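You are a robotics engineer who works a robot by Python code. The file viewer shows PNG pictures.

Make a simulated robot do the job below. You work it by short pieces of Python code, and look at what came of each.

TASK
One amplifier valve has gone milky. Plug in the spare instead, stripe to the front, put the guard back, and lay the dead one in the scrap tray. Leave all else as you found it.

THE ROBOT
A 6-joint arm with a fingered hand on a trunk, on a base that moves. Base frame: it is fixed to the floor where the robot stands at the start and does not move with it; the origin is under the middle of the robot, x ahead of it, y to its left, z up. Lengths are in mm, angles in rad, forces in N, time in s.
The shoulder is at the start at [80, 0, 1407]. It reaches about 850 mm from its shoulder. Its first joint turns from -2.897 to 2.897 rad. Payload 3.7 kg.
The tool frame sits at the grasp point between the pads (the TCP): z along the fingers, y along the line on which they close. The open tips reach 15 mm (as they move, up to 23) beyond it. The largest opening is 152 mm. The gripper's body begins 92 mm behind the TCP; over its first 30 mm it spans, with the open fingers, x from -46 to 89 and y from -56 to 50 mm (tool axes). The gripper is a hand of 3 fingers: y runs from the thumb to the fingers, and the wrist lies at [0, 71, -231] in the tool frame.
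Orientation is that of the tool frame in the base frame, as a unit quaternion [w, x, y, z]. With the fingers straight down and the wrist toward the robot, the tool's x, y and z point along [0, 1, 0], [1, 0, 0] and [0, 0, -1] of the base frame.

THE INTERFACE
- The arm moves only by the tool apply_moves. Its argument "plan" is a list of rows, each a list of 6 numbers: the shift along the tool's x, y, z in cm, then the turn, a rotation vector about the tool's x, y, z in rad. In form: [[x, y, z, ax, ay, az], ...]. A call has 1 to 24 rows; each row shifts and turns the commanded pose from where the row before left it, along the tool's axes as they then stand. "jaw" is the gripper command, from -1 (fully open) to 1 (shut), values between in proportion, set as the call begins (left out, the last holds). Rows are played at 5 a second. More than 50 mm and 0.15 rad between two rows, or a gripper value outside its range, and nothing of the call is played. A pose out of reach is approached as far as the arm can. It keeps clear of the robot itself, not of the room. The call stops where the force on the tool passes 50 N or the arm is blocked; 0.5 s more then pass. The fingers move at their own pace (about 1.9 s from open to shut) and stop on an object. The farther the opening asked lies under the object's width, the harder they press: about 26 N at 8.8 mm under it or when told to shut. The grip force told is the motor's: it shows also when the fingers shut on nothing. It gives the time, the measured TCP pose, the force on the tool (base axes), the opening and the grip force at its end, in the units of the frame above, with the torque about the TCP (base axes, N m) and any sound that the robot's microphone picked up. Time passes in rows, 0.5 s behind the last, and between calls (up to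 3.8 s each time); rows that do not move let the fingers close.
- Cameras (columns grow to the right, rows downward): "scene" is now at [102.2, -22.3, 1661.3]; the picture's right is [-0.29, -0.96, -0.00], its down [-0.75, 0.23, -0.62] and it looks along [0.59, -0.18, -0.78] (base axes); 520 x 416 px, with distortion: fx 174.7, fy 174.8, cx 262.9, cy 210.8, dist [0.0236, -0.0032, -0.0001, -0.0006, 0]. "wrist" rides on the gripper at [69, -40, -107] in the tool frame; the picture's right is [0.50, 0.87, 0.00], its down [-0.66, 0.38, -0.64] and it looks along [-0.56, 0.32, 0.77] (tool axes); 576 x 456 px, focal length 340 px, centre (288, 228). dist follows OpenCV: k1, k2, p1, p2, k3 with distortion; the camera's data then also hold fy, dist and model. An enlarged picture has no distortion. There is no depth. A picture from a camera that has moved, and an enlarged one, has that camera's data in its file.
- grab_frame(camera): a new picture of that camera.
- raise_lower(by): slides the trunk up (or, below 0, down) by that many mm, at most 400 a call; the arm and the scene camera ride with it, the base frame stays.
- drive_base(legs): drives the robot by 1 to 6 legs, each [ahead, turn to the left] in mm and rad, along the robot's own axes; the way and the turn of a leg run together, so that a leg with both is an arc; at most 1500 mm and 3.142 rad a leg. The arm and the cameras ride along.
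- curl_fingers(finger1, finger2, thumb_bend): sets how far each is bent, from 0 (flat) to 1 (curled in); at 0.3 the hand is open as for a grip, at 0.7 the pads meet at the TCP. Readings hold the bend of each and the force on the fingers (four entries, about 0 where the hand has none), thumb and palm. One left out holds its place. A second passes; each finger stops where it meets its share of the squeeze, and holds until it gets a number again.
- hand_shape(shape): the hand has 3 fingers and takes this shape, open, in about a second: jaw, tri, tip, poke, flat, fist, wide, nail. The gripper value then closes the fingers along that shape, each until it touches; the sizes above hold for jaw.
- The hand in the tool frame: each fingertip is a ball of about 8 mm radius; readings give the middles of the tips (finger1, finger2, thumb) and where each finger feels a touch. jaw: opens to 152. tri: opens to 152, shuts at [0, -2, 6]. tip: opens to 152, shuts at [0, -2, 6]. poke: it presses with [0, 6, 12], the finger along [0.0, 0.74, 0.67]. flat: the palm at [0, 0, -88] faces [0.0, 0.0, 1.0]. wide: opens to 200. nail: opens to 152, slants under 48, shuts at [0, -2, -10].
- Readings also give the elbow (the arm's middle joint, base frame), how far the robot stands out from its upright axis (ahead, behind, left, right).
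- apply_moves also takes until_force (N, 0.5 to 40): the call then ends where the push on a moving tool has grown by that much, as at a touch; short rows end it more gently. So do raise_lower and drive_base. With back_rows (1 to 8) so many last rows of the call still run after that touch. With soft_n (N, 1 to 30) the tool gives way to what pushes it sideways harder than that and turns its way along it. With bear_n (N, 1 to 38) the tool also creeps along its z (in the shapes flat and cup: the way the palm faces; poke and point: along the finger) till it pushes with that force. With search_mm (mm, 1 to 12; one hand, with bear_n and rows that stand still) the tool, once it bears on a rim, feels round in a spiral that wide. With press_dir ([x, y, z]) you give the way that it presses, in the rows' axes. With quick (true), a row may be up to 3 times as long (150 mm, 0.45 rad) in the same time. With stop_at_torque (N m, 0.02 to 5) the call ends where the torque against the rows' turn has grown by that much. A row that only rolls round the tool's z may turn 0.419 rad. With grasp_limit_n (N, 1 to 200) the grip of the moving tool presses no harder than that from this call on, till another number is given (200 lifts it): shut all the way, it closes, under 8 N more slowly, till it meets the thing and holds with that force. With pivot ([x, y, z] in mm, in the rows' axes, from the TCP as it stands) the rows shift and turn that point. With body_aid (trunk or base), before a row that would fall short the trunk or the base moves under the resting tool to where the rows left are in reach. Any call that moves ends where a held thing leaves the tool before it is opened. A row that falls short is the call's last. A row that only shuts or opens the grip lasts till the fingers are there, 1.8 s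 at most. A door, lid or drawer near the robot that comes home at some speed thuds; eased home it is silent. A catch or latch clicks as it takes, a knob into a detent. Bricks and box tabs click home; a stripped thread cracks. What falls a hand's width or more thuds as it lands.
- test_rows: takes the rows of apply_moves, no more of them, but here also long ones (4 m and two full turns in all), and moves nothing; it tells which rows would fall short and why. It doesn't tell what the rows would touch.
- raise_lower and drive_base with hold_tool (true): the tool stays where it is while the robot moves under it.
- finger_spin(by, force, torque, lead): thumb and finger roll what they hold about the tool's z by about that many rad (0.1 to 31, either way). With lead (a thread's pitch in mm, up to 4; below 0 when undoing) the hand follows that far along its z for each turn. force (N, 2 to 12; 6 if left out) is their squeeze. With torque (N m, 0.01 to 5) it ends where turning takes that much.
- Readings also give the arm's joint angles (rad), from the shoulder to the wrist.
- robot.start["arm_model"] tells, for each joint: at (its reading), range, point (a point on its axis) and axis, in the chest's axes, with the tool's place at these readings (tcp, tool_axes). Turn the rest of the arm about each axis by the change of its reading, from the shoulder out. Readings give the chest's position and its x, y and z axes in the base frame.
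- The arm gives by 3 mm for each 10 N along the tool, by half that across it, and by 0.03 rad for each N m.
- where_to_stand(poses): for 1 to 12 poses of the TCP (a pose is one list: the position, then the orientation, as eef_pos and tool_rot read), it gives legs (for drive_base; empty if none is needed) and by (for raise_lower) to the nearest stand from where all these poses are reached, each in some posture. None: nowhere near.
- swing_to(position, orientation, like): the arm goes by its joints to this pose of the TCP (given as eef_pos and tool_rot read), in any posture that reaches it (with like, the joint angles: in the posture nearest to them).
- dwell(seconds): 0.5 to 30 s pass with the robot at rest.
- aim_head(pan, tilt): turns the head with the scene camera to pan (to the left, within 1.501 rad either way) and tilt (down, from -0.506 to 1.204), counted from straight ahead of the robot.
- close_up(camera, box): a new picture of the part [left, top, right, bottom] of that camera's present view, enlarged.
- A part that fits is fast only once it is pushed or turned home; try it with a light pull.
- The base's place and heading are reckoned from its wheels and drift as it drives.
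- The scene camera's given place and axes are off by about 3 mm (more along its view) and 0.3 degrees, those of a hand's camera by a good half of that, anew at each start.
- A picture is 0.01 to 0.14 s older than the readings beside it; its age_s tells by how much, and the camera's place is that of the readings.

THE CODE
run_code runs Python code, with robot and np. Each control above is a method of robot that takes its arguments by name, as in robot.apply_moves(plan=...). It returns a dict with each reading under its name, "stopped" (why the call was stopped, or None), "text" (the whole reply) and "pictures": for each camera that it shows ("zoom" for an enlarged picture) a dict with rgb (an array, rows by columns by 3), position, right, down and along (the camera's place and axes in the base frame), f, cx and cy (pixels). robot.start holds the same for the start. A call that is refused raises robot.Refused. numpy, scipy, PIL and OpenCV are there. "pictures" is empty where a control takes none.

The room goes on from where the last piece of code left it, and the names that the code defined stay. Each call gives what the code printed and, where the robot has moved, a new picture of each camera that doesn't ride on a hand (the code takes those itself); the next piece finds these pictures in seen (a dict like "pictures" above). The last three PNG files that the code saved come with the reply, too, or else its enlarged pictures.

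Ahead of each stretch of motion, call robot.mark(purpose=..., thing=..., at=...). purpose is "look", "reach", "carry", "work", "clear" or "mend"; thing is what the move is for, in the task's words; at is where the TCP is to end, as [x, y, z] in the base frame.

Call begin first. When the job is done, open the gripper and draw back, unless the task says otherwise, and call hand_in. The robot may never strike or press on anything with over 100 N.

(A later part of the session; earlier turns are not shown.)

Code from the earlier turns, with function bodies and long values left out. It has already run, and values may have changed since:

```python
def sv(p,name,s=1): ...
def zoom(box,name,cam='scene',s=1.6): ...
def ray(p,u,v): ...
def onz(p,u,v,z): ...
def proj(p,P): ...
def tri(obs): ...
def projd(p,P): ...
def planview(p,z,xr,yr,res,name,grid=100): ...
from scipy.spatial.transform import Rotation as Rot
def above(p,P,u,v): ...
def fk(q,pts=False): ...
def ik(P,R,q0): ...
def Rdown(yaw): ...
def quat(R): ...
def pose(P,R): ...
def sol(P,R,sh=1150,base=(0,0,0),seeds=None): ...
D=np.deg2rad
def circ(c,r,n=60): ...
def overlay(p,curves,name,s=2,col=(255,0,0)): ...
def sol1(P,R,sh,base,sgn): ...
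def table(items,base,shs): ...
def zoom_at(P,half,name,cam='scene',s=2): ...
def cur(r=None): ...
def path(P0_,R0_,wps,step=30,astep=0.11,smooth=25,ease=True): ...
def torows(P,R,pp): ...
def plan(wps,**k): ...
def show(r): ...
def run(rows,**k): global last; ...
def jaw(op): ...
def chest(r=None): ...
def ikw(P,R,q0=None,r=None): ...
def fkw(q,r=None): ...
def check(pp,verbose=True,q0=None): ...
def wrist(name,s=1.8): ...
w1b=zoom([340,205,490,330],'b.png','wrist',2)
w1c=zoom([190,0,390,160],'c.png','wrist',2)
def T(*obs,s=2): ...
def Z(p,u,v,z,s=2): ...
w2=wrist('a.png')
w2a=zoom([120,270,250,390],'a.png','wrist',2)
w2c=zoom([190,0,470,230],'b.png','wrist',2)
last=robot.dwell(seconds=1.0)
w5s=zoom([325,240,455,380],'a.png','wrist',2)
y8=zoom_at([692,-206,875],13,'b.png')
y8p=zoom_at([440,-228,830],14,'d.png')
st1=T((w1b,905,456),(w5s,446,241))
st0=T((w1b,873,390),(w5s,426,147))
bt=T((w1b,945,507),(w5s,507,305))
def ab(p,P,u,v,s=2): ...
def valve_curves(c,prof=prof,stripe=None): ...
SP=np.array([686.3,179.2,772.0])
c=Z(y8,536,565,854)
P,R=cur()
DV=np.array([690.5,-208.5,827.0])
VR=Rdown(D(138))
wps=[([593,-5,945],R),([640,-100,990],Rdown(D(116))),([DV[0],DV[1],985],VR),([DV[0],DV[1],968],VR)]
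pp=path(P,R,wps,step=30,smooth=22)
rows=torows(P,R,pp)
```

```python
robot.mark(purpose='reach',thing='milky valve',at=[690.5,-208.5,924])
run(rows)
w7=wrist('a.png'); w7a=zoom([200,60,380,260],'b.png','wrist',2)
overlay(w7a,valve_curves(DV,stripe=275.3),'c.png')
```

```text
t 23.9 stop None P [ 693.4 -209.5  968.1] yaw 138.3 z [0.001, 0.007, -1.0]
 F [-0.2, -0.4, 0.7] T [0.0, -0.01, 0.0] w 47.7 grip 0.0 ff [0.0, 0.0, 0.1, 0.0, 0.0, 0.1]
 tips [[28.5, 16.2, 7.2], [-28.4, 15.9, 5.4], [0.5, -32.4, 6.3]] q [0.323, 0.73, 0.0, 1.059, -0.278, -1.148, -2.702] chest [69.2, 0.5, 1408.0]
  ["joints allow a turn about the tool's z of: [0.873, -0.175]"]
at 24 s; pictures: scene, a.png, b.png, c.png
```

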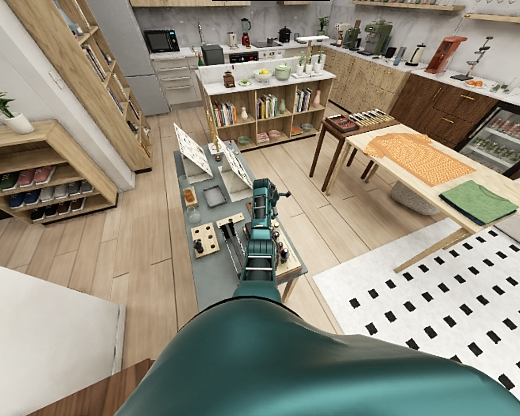

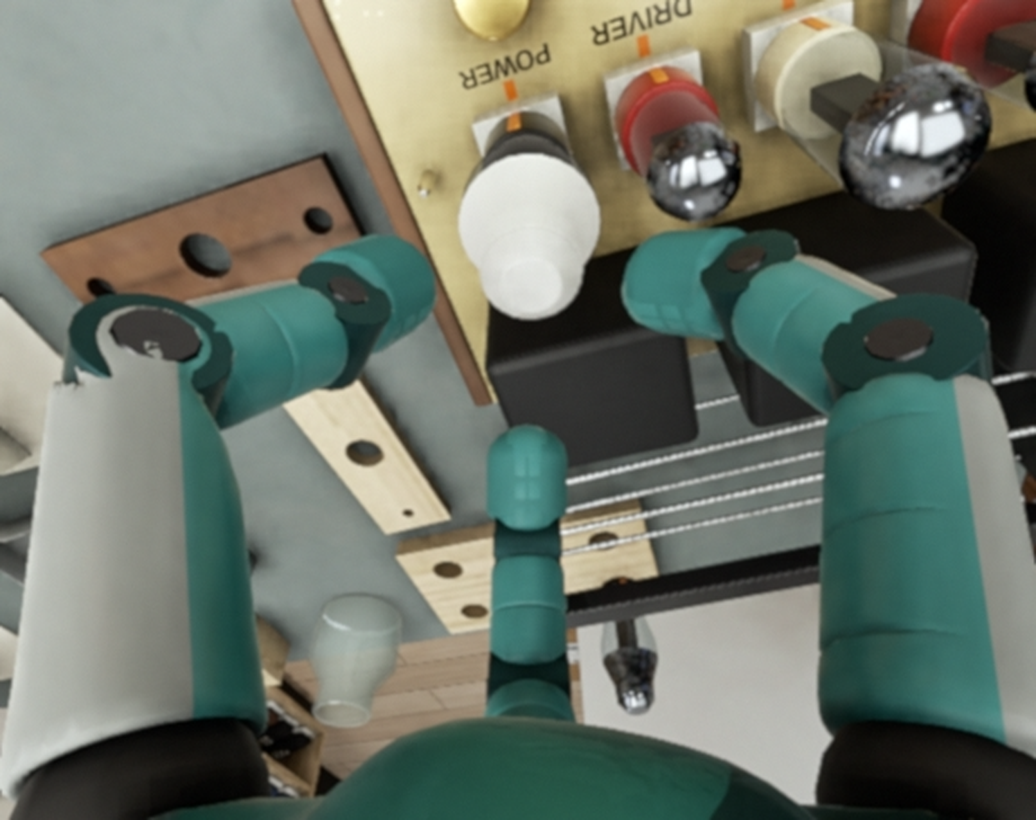

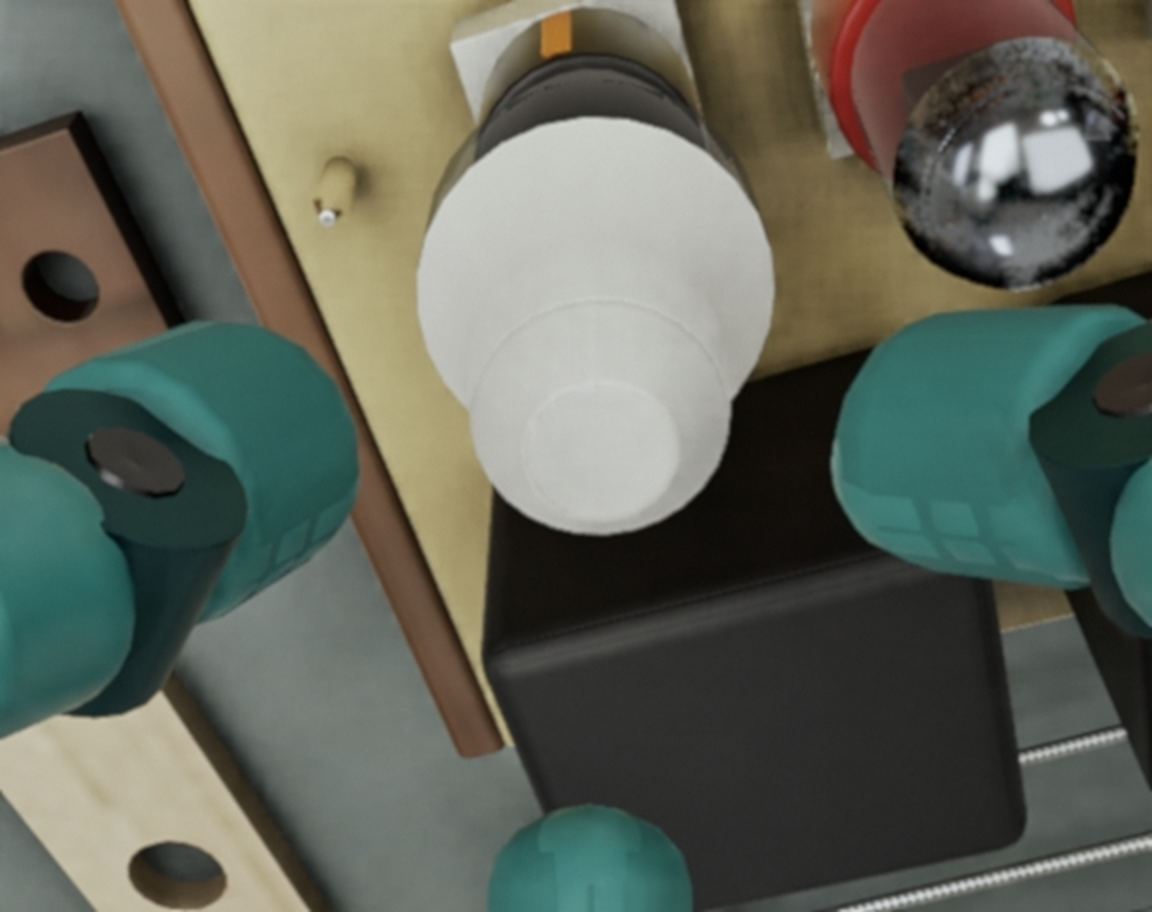

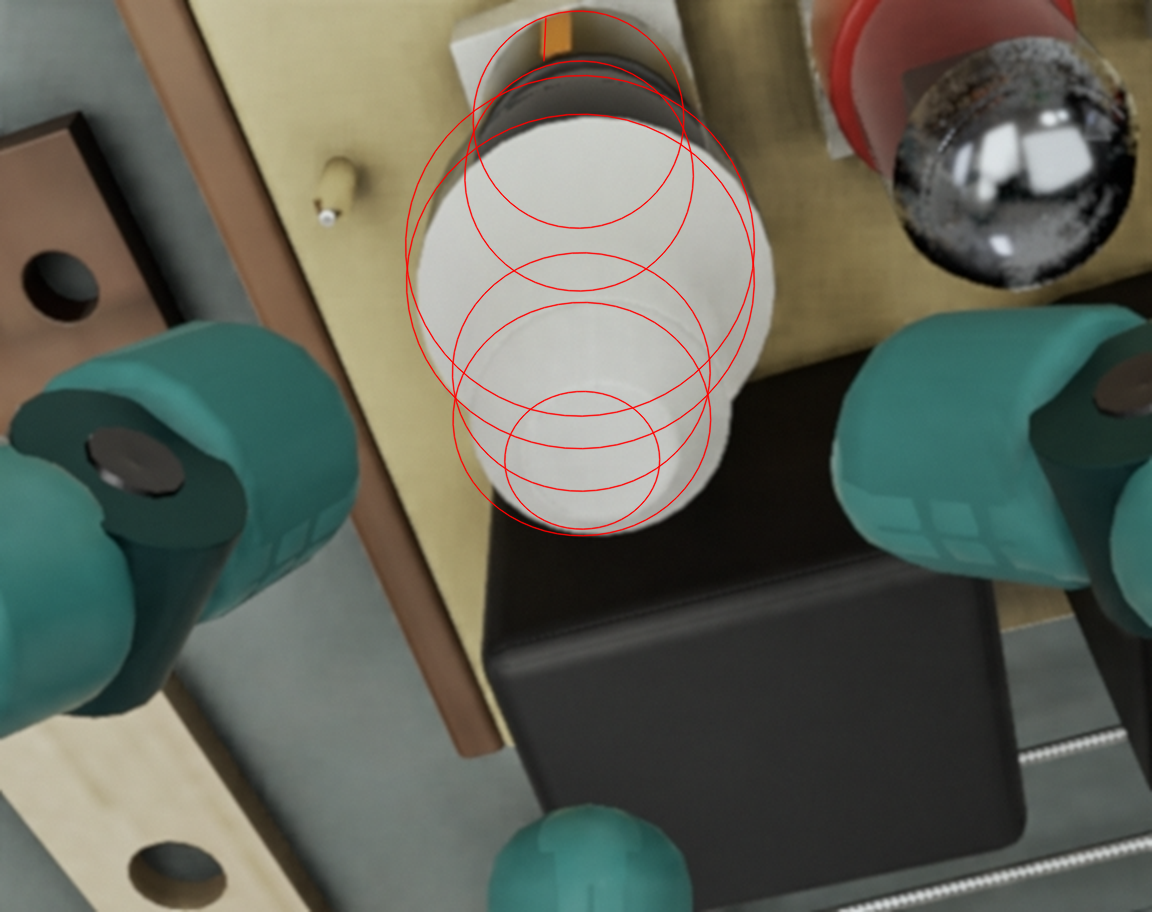

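```python
c30,s30,c40,s40=np.cos(D(30)),np.sin(D(30)),np.cos(D(40)),np.sin(D(40))
CAM=dict(position=np.array([69.3,-40,-107.]),right=np.array([s30,c30,0]),down=np.array([-c40*c30,c40*s30,-s40]),along=np.array([-s40*c30,s40*s30,c40]))
def toolcam(p,cam=None):
    q=dict(p); q.update(cam or CAM); return q
def ball(p,c,r_):
    d=np.array(c,float)-p['position']; L=np.linalg.norm(d); d/=L; a=np.cross(d,[0.3,0.2,1]); a/=np.linalg.norm(a); b=np.cross(d,a)
    t=np.linspace(0,2*np.pi,60); k=r_/np.sqrt(1-(r_/L)**2)
    return np.array(c)+k*(np.outer(np.cos(t),a)+np.outer(np.sin(t),b))
w7b=zoom([190,110,400,300],'d.png','wrist',2)
tc=toolcam(w7b); tips=[[28,16,6.2],[-28,16,6.2],[0,-32.2,6.2]]
overlay(tc,[ball(tc,t,8) for t in tips]+[ball(tc,t,9.5) for t in tips]+[np.array([[0,0,z] for z in range(-10,150,10)])],'a.png')
P,R=cur(); print(R.T@(w7b['position']-P),R.T@w7b['along'],R.T@w7b['right'],R.T@w7b['down'])
```

```text
[  69.27  -37.76 -107.07] [-0.56  0.32  0.77] [0.5  0.87 0.  ] [-0.66  0.38 -0.64]
at 24 s; pictures: d.png, a.png
```

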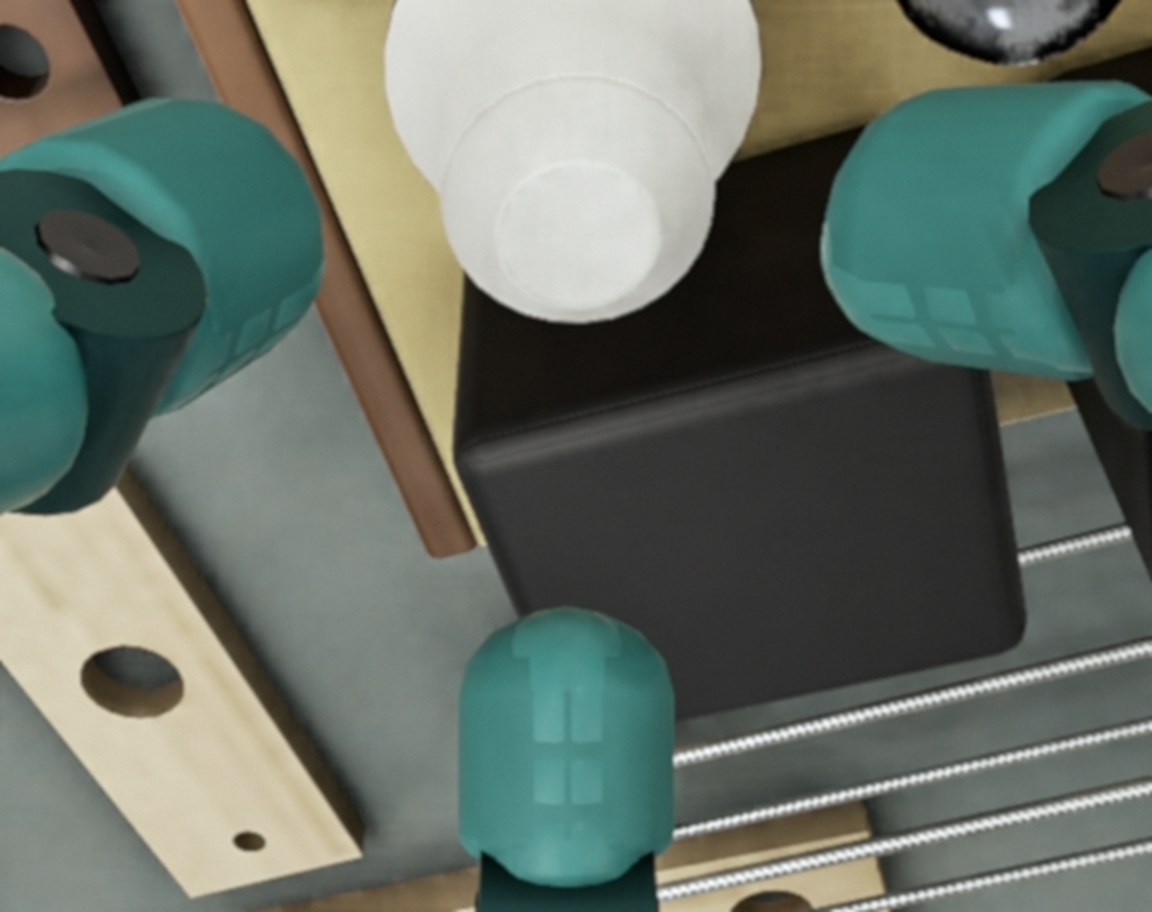

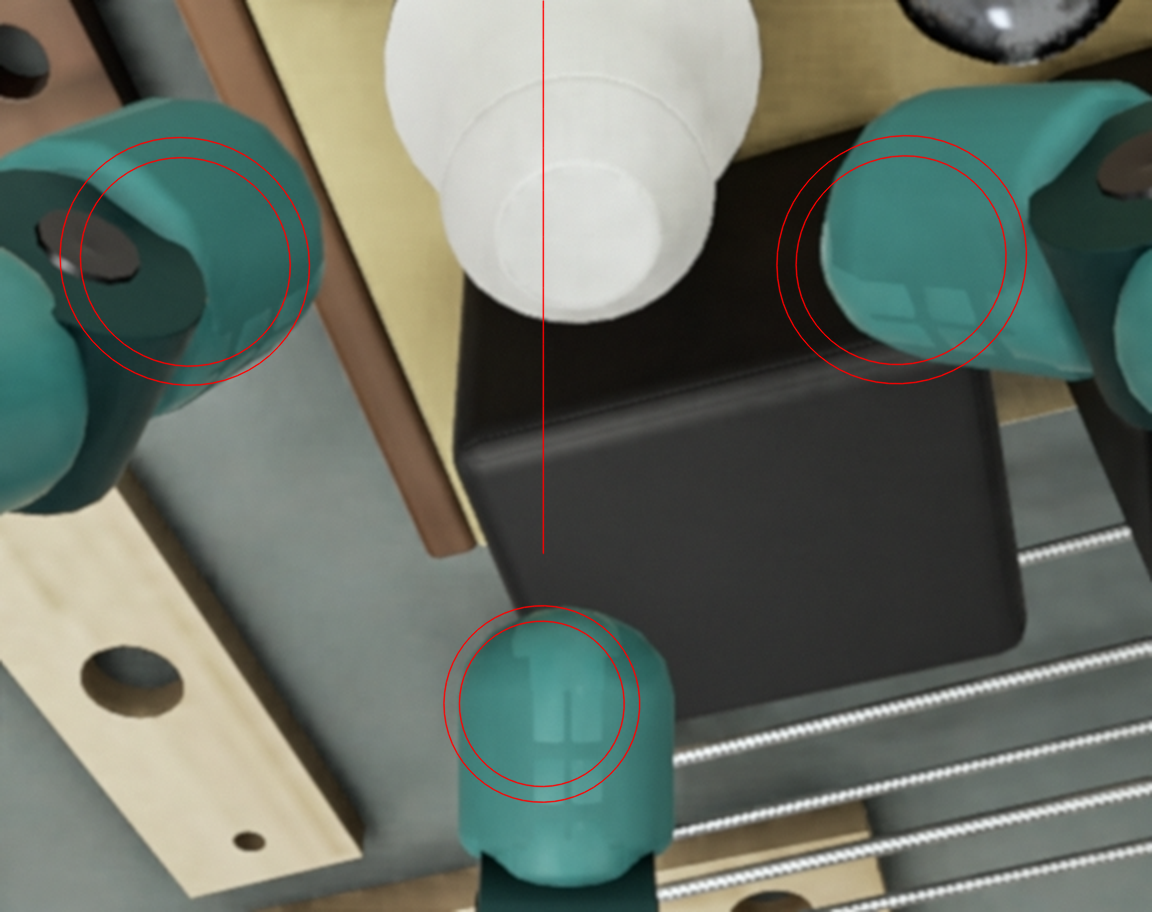

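```python
def fix(p):
    q=dict(p); q['position']=np.array(p['position'])-2.2*np.array(p['right'])+1.1*np.array(p['down']); return q
CAMF=fix(CAM)
def hand(p):
    Rc=np.stack([p['right'],p['down'],p['along']],1); Rt=np.stack([CAM['right'],CAM['down'],CAM['along']],1)
    R=Rot.from_matrix(Rc@Rt.T).as_matrix(); return p['position']-R@CAM['position'],R
print(hand(w7b)[0])
w7c=zoom([220,0,500,110],'a.png','wrist',2)
```

```text
[ 692.06 -208.09  968.15]
at 24 s; pictures: a.png
```

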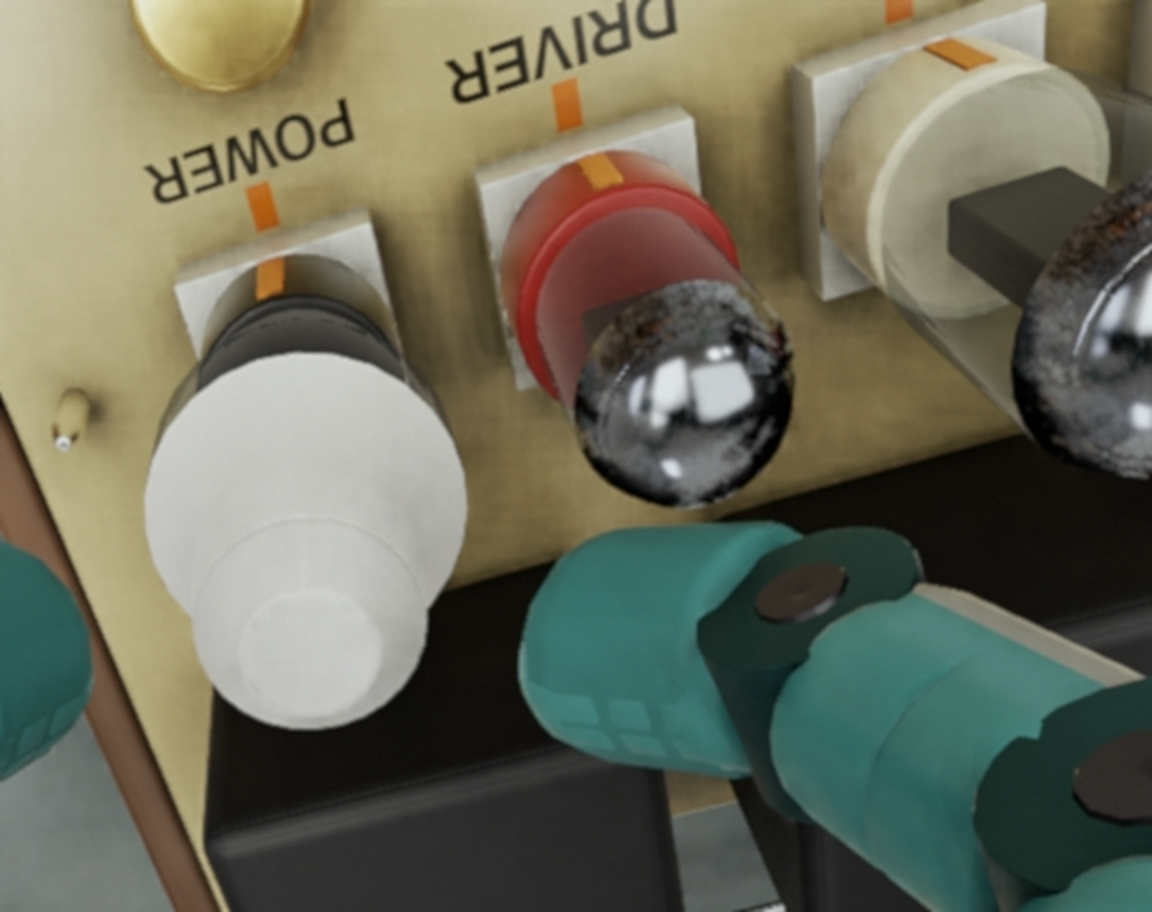

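```python
F=fix
s1=T((F(w7c),373,224),(F(w1c),243,748),(F(w2c),107,715))
s2=T((F(w7c),177,288),(F(w1c),167,898))
s3=T((F(w7c),693,119),(F(w1c),378,480),(F(w2c),215,503))
s4=T((F(w7c),479,183),(F(w1c),288,661),(F(w2c),142,645))
s5=T((F(w7c),1045,5),(F(w1c),539,157),(F(w2c),349,234))
s6=T((F(w7c),811,76),(F(w1c),430,372),(F(w2c),258,416))
m1=T((F(w7c),263,207),(F(w1c),191,786),(F(w2c),66,735)); m2=T((F(w7c),567,106),(F(w1c),315,537),(F(w2c),163,540))
zs_=np.mean([s_[2] for s_ in (s1,s2,s3,s4,s5,s6)]); print('socket top',zs_)
cs=[Z(F(w7c),u,v,zs_) for u,v in [(177,288),(373,224),(479,183),(693,119),(811,76),(1045,5),(824,301),(517,390)]]; print(np.array(cs))
print(np.degrees(np.arctan2(*(cs[0]-cs[5])[1::-1])))
print('top',Z(F(w7b),578,234,zs_+105))
print('far pin',Z(F(w7c),76,405,m1[2]))
```

```text
[ 675.44 -226.79  830.38] [[0.0, -0.0], [1.1, 0.6], [-1.0, -0.6]]
[ 708.49 -224.18  830.6 ] [[0.0, -0.9], [0.5, 0.5]]
[ 624.8  -231.11  829.29] [[0.1, -0.1], [1.0, 0.8], [-0.9, -0.7]]
[ 658.14 -228.4   829.03] [[-0.1, 1.8], [0.3, -0.4], [-1.2, -0.8]]
[ 573.8  -235.73  829.1 ] [[0.2, -1.1], [1.3, 0.5], [-0.6, 0.1]]
[ 607.03 -232.94  828.55] [[-0.0, 0.6], [0.9, 1.0], [-1.2, -1.2]]
[ 692.95 -229.79  818.09] [[-0.0, 1.0], [0.2, -0.2], [-0.8, -0.5]]
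[ 642.12 -234.04  817.63] [[-0.1, 1.4], [-0.1, -0.3], [-0.8, -0.6]]
socket top 829.4910136531381
[[ 708.7  -223.64  829.49]
 [ 675.44 -226.59  829.49]
 [ 658.09 -229.03  829.49]
 [ 624.86 -231.16  829.49]
 [ 607.31 -233.32  829.49]
 [ 573.99 -235.56  829.49]
 [ 604.04 -199.76  829.49]
 [ 655.34 -195.58  829.49]]
5.056233488253503
top [ 690.48 -210.06  934.49]
far pin [ 733.19 -205.02  818.09]
at 24 s; pictures: none, as the robot has not moved
```

```python
def now():
    return hand(robot.grab_frame(camera='wrist')['pictures']['wrist'])
def pr(P,R): print('hand',P,'yaw %.2f'%(np.degrees(np.arctan2(R[1,1],R[0,1]))%360),'z',R[:,2].round(4).tolist())
def plan(wps,**k):
    P,R=now(); return torows(P,R,path(P,R,wps,**k))
pr(*now())
DV=np.array([690.6,-208.7,828.5])
run(plan([([DV[0],DV[1],950],VR),([DV[0],DV[1],925.5],VR)],step=14))
pr(*now())
w8=wrist('a.png'); w8b=zoom([190,110,400,300],'d.png','wrist',2)
overlay(F(w8b),valve_curves(DV,stripe=275.3),'b.png')
```

```text
hand [ 692.06 -208.09  968.15] yaw 138.21 z [0.0029, 0.0064, -1.0]
t 25.5 stop None P [ 690.2 -209.3  924.5] yaw 138.2 z [0.002, -0.004, -1.0]
 F [0.6, 0.6, 0.2] T [-0.03, 0.02, -0.01] w 47.7 grip 0.0 ff [0.1, 0.0, 0.0, 0.1, 0.0, 0.1]
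 tips [[28.5, 16.2, 7.2], [-28.4, 15.9, 5.4], [0.5, -32.4, 6.3]] q [0.319, 0.721, 0.0, 0.913, -0.312, -1.0, -2.648] chest [69.3, 0.2, 1408.0]
  ["joints allow a turn about the tool's z of: [0.698, -0.175]"]
hand [ 691.12 -207.07  926.75] yaw 138.18 z [-0.0008, -0.0018, -1.0]
at 25 s; pictures: scene, a.png, d.png, b.png
```

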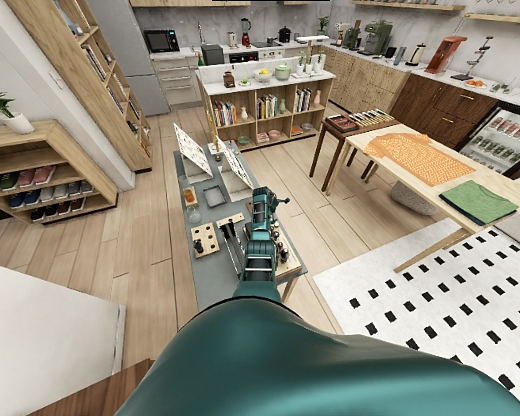

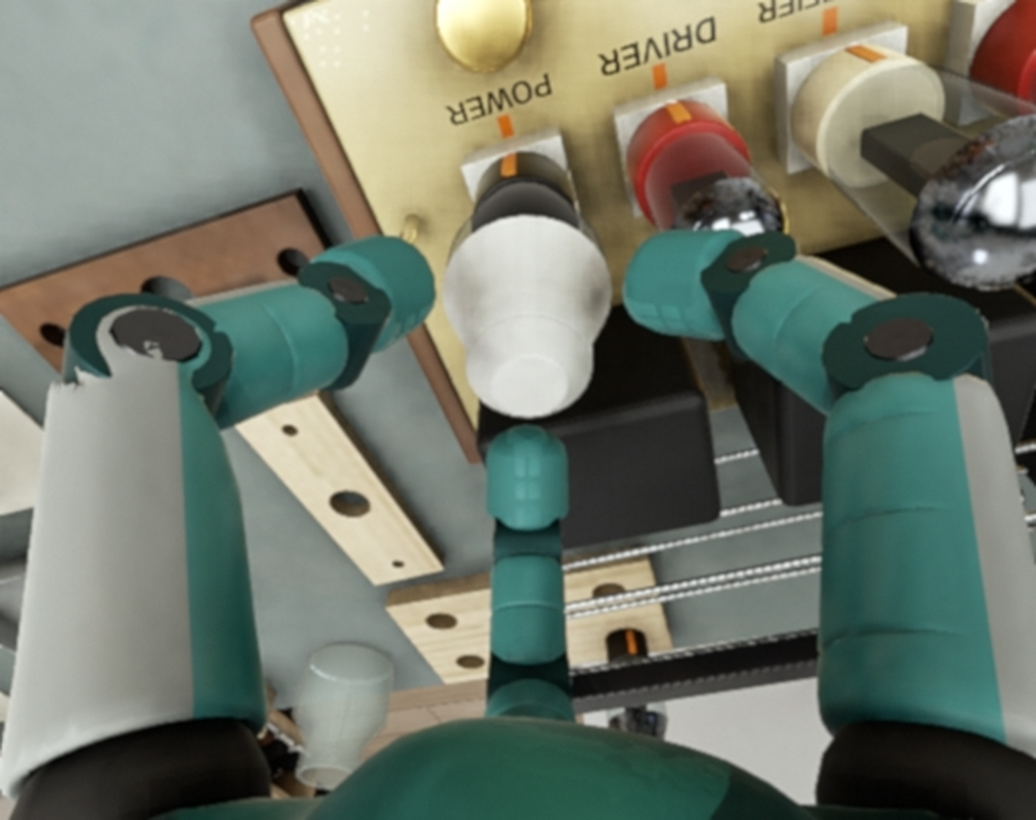

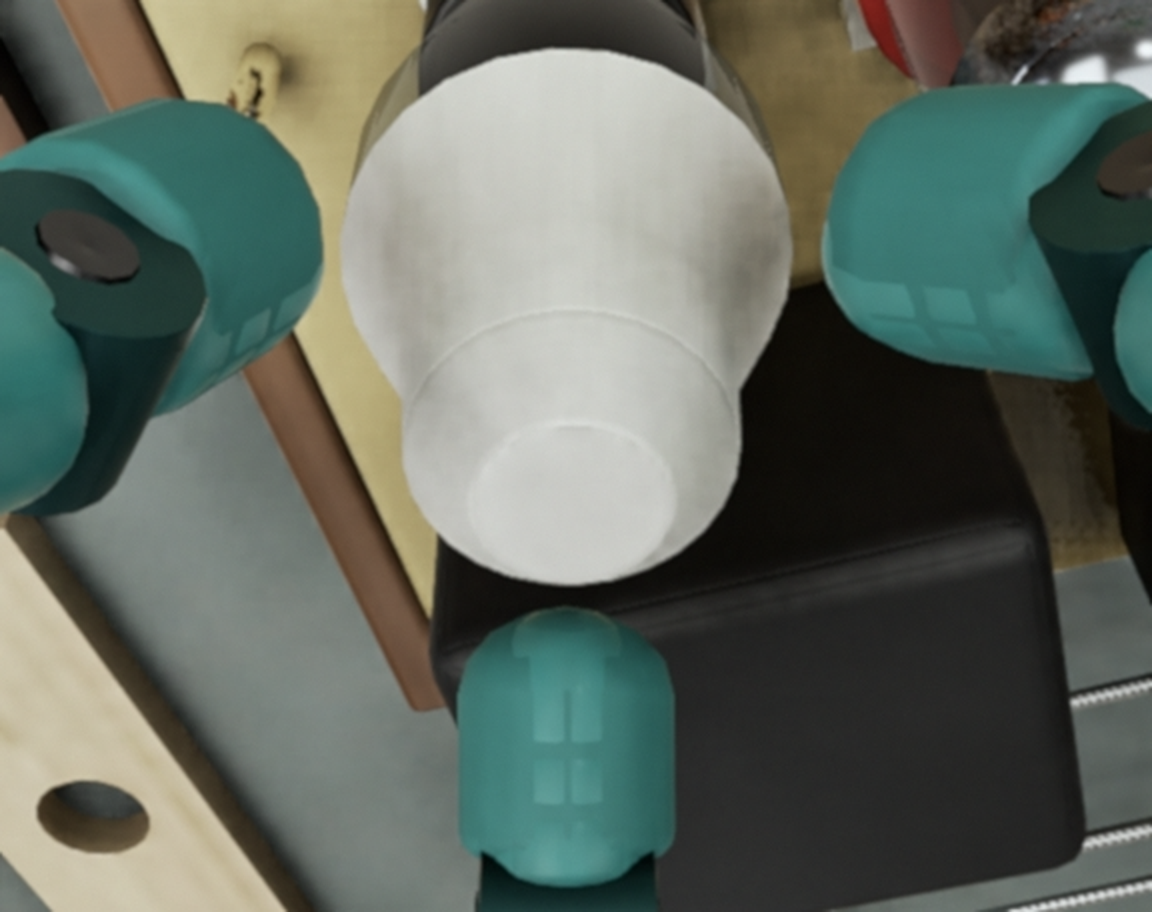

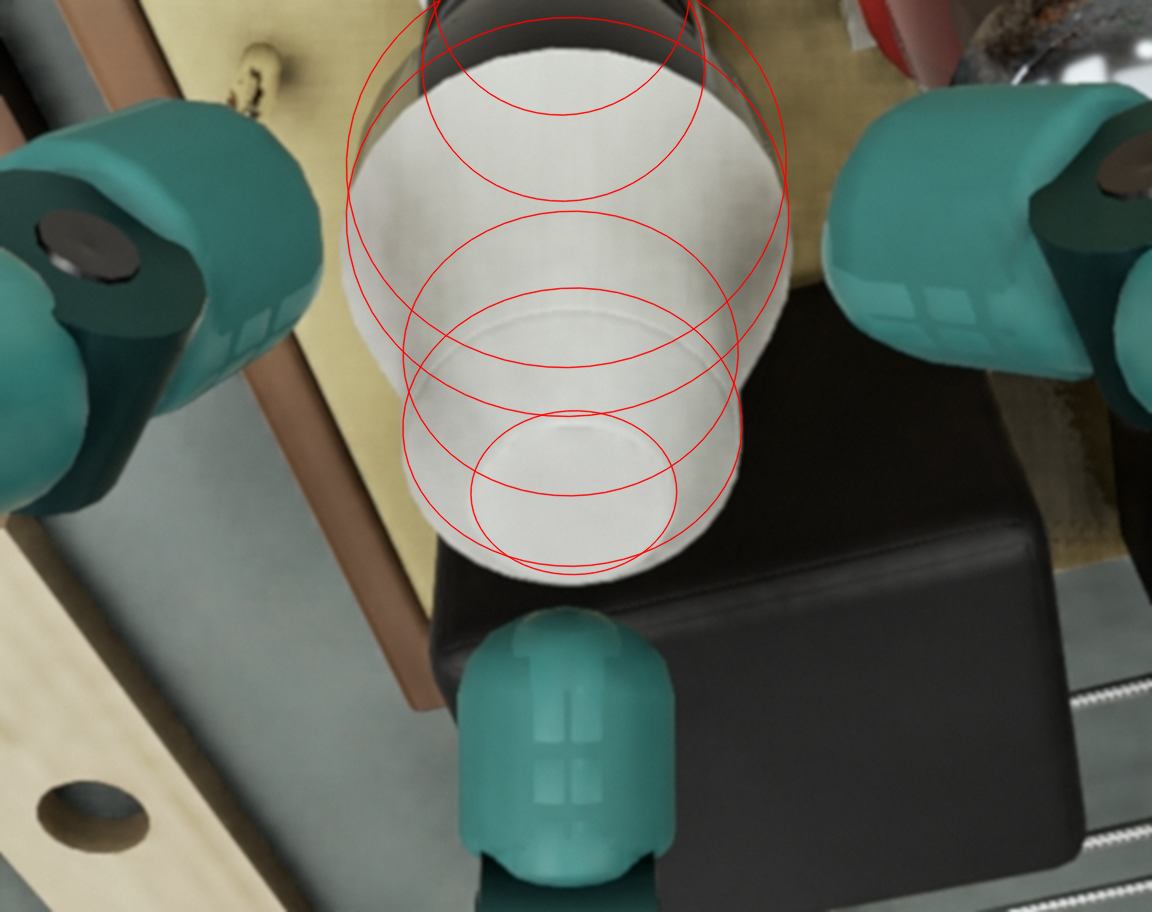

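```python
run([[0]*6],jaw=1,grasp_limit_n=15)
if last['grip_force']<12: last=robot.dwell(seconds=0.8); show(last)
pr(*now())
w9=wrist('a.png'); w9b=zoom([190,50,400,260],'b.png','wrist',2); S9=(cur(),now(),last['fingertips'])
```

```text
t 27.2 stop None P [ 690.2 -209.1  924.4] yaw 138.2 z [0.002, -0.004, -1.0]
 F [0.0, -0.1, -0.6] T [-0.04, -0.01, 0.02] w 23.6 grip 11.1 ff [10.7, 8.5, 0.1, 0.1, 10.0, 0.0]
 tips [[17.4, 10.3, 6.8], [-16.6, 9.2, 6.4], [-0.3, -20.4, 5.4]] q [0.318, 0.721, 0.0, 0.913, -0.314, -1.0, -2.648] chest [69.4, 0.2, 1408.0]
  ['mean force: [-0.04, 0.24, 0.13]', 'touch: [[13.1, 7.3, 7.5], [-10.5, 8.3, 6.0], [0.8, -15.0, 5.7]]', "joints allow a turn about the tool's z of: [0.698, -0.175]"]
t 28.0 stop None P [ 690.2 -209.1  924.4] yaw 138.2 z [-0.0, -0.004, -1.0]
 F [-0.2, 0.2, 0.0] T [-0.02, 0.03, 0.0] w 23.6 grip 10.7 ff [10.8, 8.5, 0.0, 0.0, 10.1, 0.1]
 tips [[17.4, 10.3, 6.8], [-16.6, 9.2, 6.4], [-0.3, -20.4, 5.4]] q [0.318, 0.721, 0.0, 0.913, -0.314, -1.0, -2.648] chest [69.4, 0.2, 1408.0]
  ['mean force: [0.02, -0.12, -0.24]', 'touch: [[12.9, 6.4, 6.8], [-11.4, 8.3, 6.3], [1.8, -13.6, 5.5]]']
hand [ 691.1  -206.86  926.59] yaw 138.18 z [-0.0009, -0.0026, -1.0]
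at 28 s; pictures: scene, a.png, b.png
```

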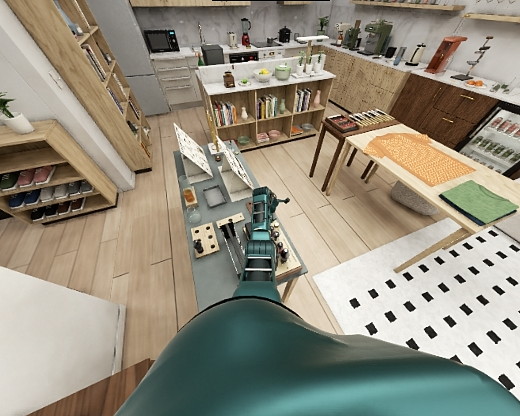

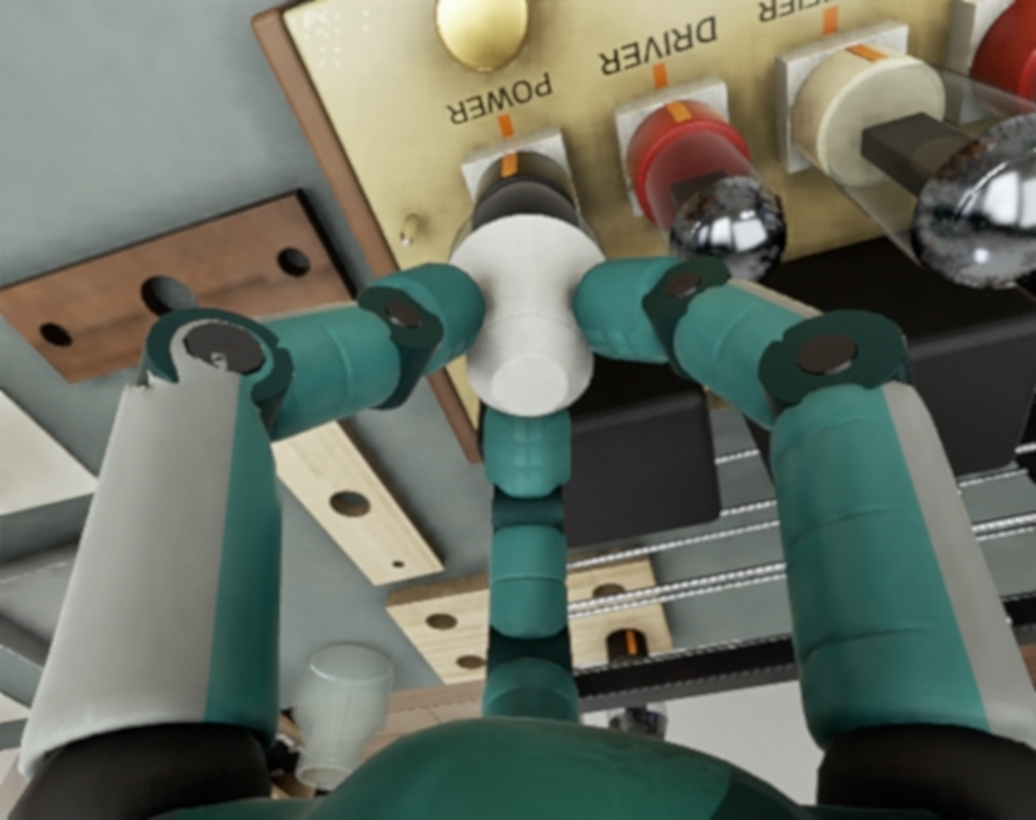

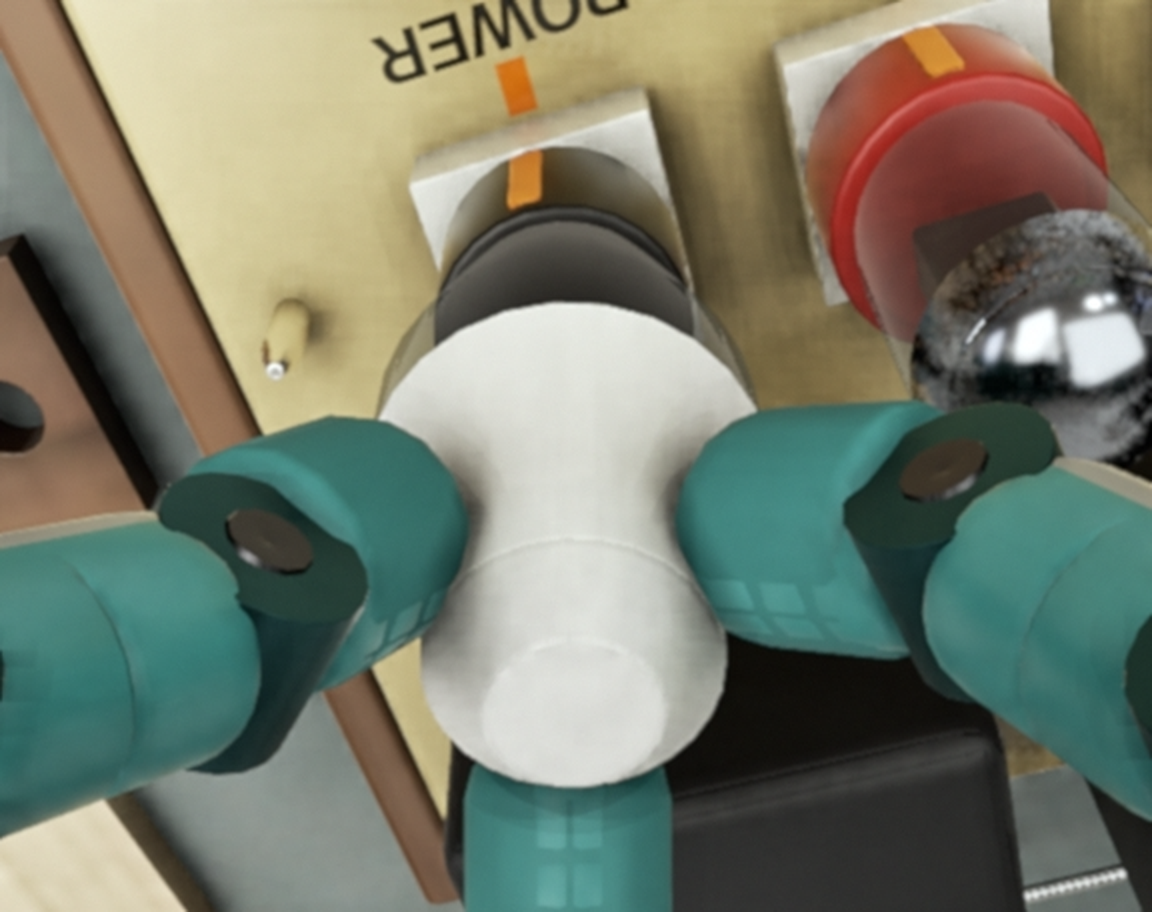

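```python
robot.mark(purpose='work',thing='milky valve',at=[690.6,-208.5,960])
rows=[[0,0,-d/10,0,0,0] for d in (1,2,2,2,3,3,4,5,6,6)]
run(rows,grasp_limit_n=22,until_force=28)
pr(*now())
w10=wrist('a.png'); w10b=zoom([190,50,400,260],'b.png','wrist',2)
y10=zoom_at([692,-206,875],25,'c.png')
```

```text
t 30.5 stop None P [ 691.  -208.6  959.2] yaw 138.2 z [0.002, -0.004, -1.0]
 F [0.0, 0.0, -0.3] T [0.02, -0.01, 0.0] w 23.3 grip 22.0 ff [21.0, 18.3, 0.0, 0.1, 20.2, 0.0]
 tips [[17.8, 9.8, 6.4], [-15.9, 8.7, 5.4], [-0.1, -18.4, 6.7]] q [0.318, 0.714, 0.0, 1.054, -0.291, -1.127, -2.691] chest [69.5, 0.2, 1408.0]
  ['touch: [[13.4, 7.4, 6.9], [-10.4, 6.6, 5.4], [0.9, -13.9, 6.9]]', "joints allow a turn about the tool's z of: [0.873, -0.175]", 'heard: pop']
hand [ 691.04 -206.18  959.79] yaw 138.18 z [0.0023, -0.0019, -1.0]
at 31 s; pictures: scene, a.png, b.png, c.png
```

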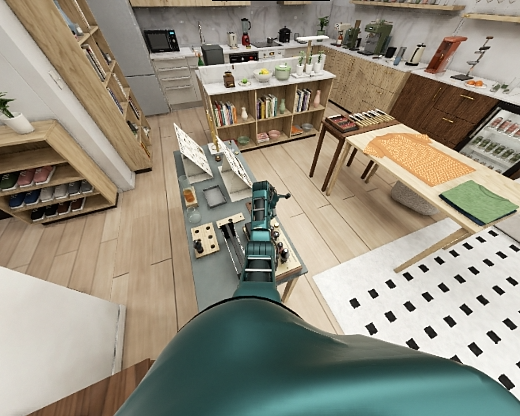

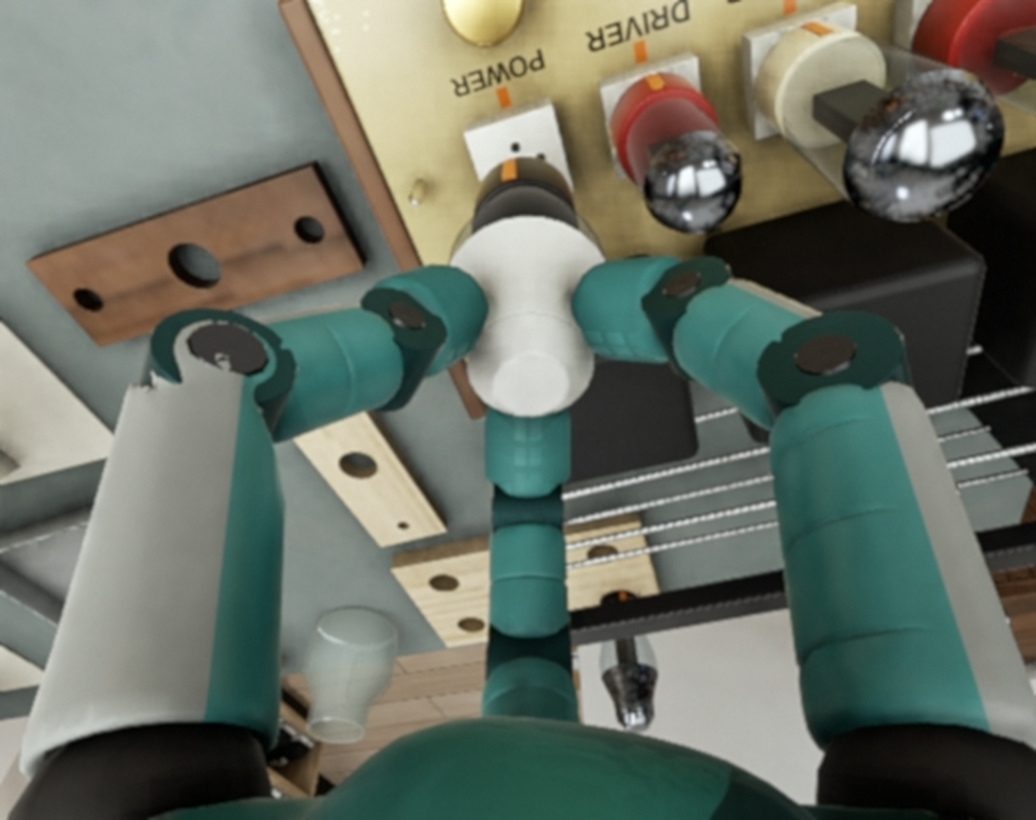

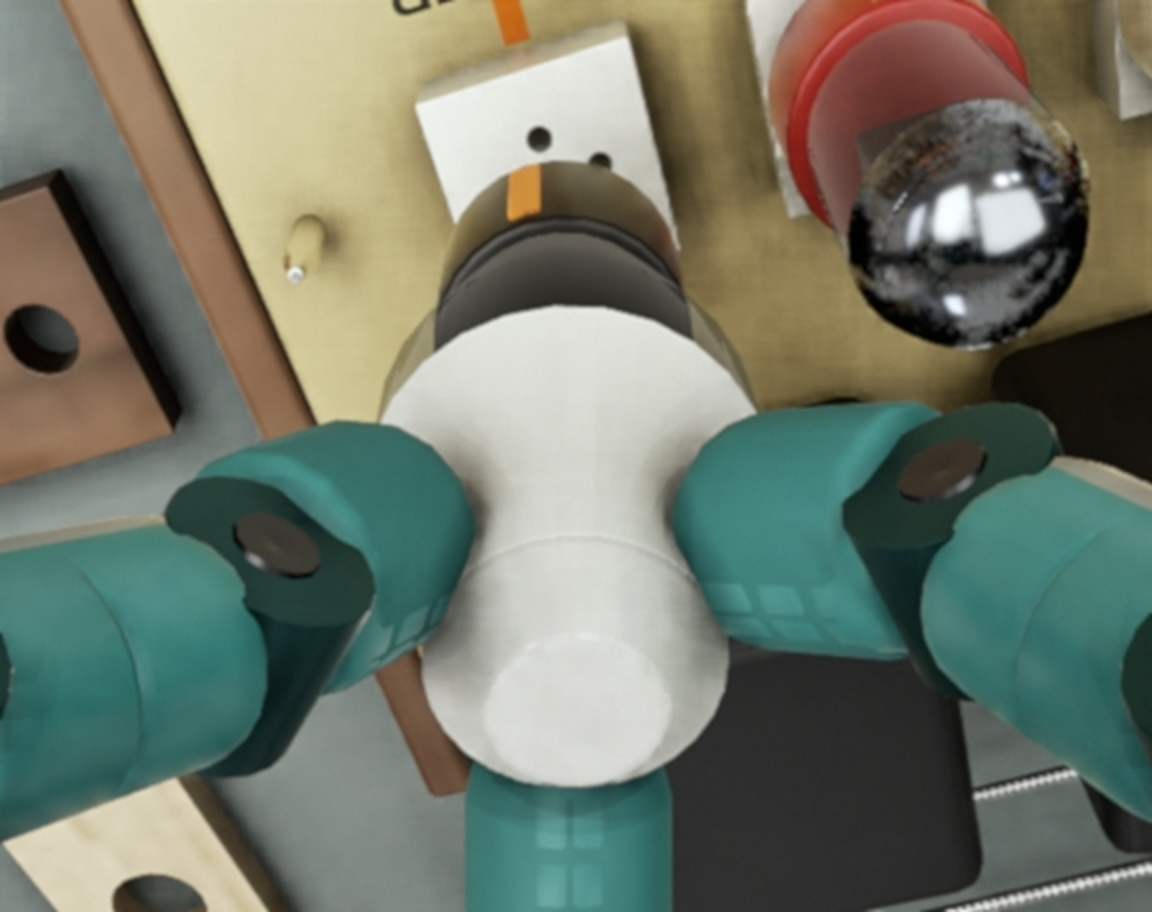

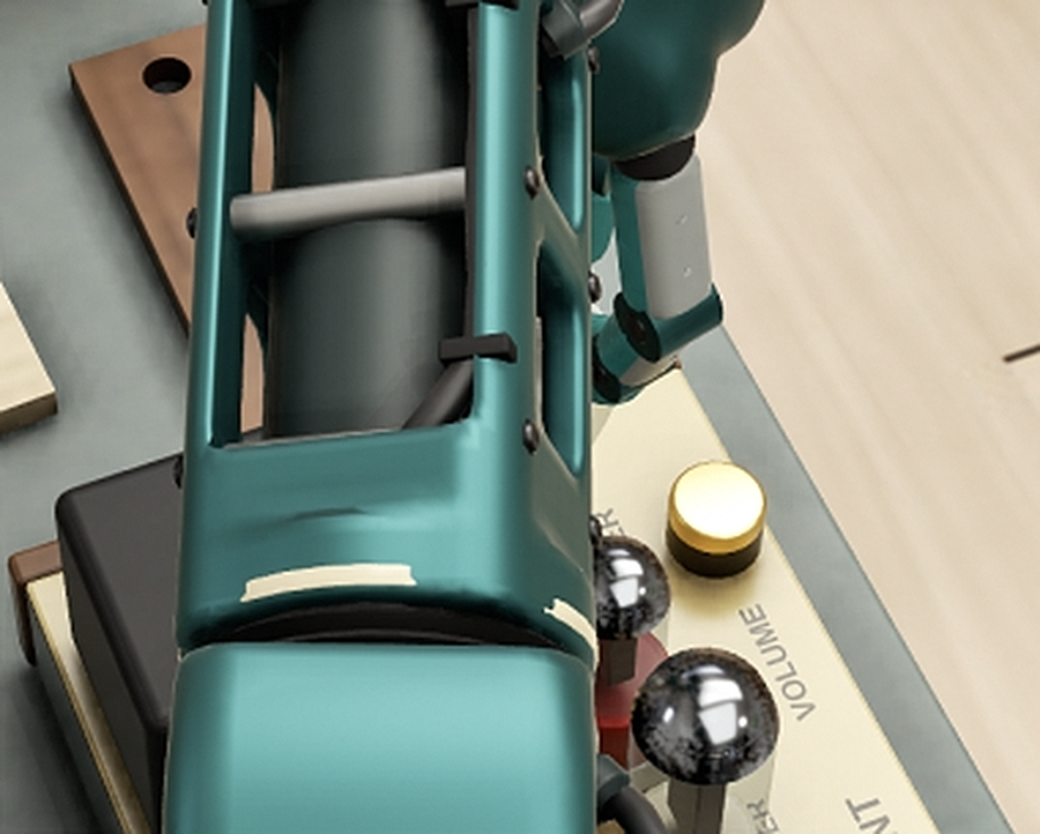

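```python
HB=np.array([760.8,118.9,772.5]); PR=Rdown(D(160))
P,R=now()
wps=[([691,-207,1000],R),([696,-195,1032],Rdown(D(138))),([740,-40,1040],Rdown(D(149))),([HB[0],HB[1],1035],PR)]
pp=path(P,R,wps,step=32,smooth=20); check(pp); rows=torows(P,R,pp); t=robot.test_rows(plan=rows)['text']; print(t)
if 'every row' in t:
    robot.mark(purpose='carry',thing='milky valve',at=[760.8,118.9,870])
    run(rows,grasp_limit_n=18)
    w11=wrist('a.png'); y11=zoom_at([692,-208,829],9,'b.png'); w11b=zoom([190,0,400,200],'c.png','wrist',2)
```

```text
[ 691. -206.  973.] [ 0.32  0.72  0.    1.1  -0.29 -1.17 -2.7 ] 0.0 [ 388.  -78. 1174.]
[ 692. -205.  998.] [ 0.31  0.73  0.    1.16 -0.28 -1.25 -2.73] 0.0 [ 392.  -78. 1178.]
[ 696. -195. 1024.] [ 0.29  0.76  0.    1.21 -0.29 -1.33 -2.73] 0.0 [ 399.  -75. 1185.]
[ 703. -172. 1033.] [ 0.25  0.77  0.    1.23 -0.29 -1.36 -2.72] 0.0 [ 404.  -64. 1187.]
[ 711. -143. 1035.] [ 0.2   0.77  0.    1.23 -0.3  -1.37 -2.7 ] 0.0 [ 408.  -51. 1188.]
[ 719. -114. 1036.] [ 0.14  0.78  0.    1.22 -0.31 -1.37 -2.69] 0.0 [ 412.  -37. 1190.]
[ 727.  -86. 1038.] [ 0.09  0.79  0.    1.2  -0.33 -1.37 -2.67] 0.0 [ 416.  -23. 1194.]
[ 735.  -57. 1039.] [ 0.04  0.81  0.    1.16 -0.34 -1.36 -2.65] 0.0 [ 421.  -10. 1199.]
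[ 741.  -28. 1040.] [-0.01  0.83  0.    1.13 -0.35 -1.35 -2.63] 0.0 [ 425.    4. 1203.]
[ 745.    2. 1039.] [-0.06  0.84  0.    1.1  -0.36 -1.34 -2.61] 0.0 [ 427.   18. 1207.]
[ 749.   31. 1038.] [-0.11  0.86  0.    1.06 -0.37 -1.32 -2.59] 0.0 [ 429.   33. 1212.]
[ 753.   61. 1037.] [-0.16  0.89  0.    1.   -0.38 -1.29 -2.57] 0.0 [ 432.   47. 1220.]
[ 757.   91. 1036.] [-0.21  0.92  0.    0.92 -0.39 -1.26 -2.54] 0.0 [ 436.   62. 1229.]
[ 760.  110. 1035.] [-0.24  0.95  0.    0.86 -0.4  -1.23 -2.52] 0.0 [ 439.   72. 1238.]
[ 761.  119. 1035.] [-0.26  0.96  0.    0.83 -0.4  -1.22 -2.51] 0.0 [ 440.   76. 1242.]
every row is in reach
fingertips at the last pose, as now bent (base frame): [[746.0, 104.0, 1028.0], [759.0, 135.0, 1029.0], [779.0, 110.0, 1028.0]]
t 34.0 stop None P [ 761.7  118.  1032.4] yaw 159.8 z [-0.001, 0.002, -1.0]
 F [0.4, 0.3, -0.4] T [0.03, -0.04, 0.0] w 23.2 grip 18.0 ff [18.5, 15.4, 0.1, 0.0, 17.3, 0.1]
 tips [[17.8, 9.8, 6.4], [-16.6, 8.8, 5.4], [-0.1, -18.4, 6.7]] q [-0.253, 0.969, 0.0, 0.812, -0.4, -1.208, -2.503] chest [69.5, 0.5, 1408.0]
  ['touch: [[13.6, 6.7, 6.9], [-10.9, 8.2, 5.3], [1.3, -14.0, 5.2]]', "joints allow a turn about the tool's z of: [0.349, -0.349]"]
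at 34 s; pictures: scene, a.png, b.png, c.png
```

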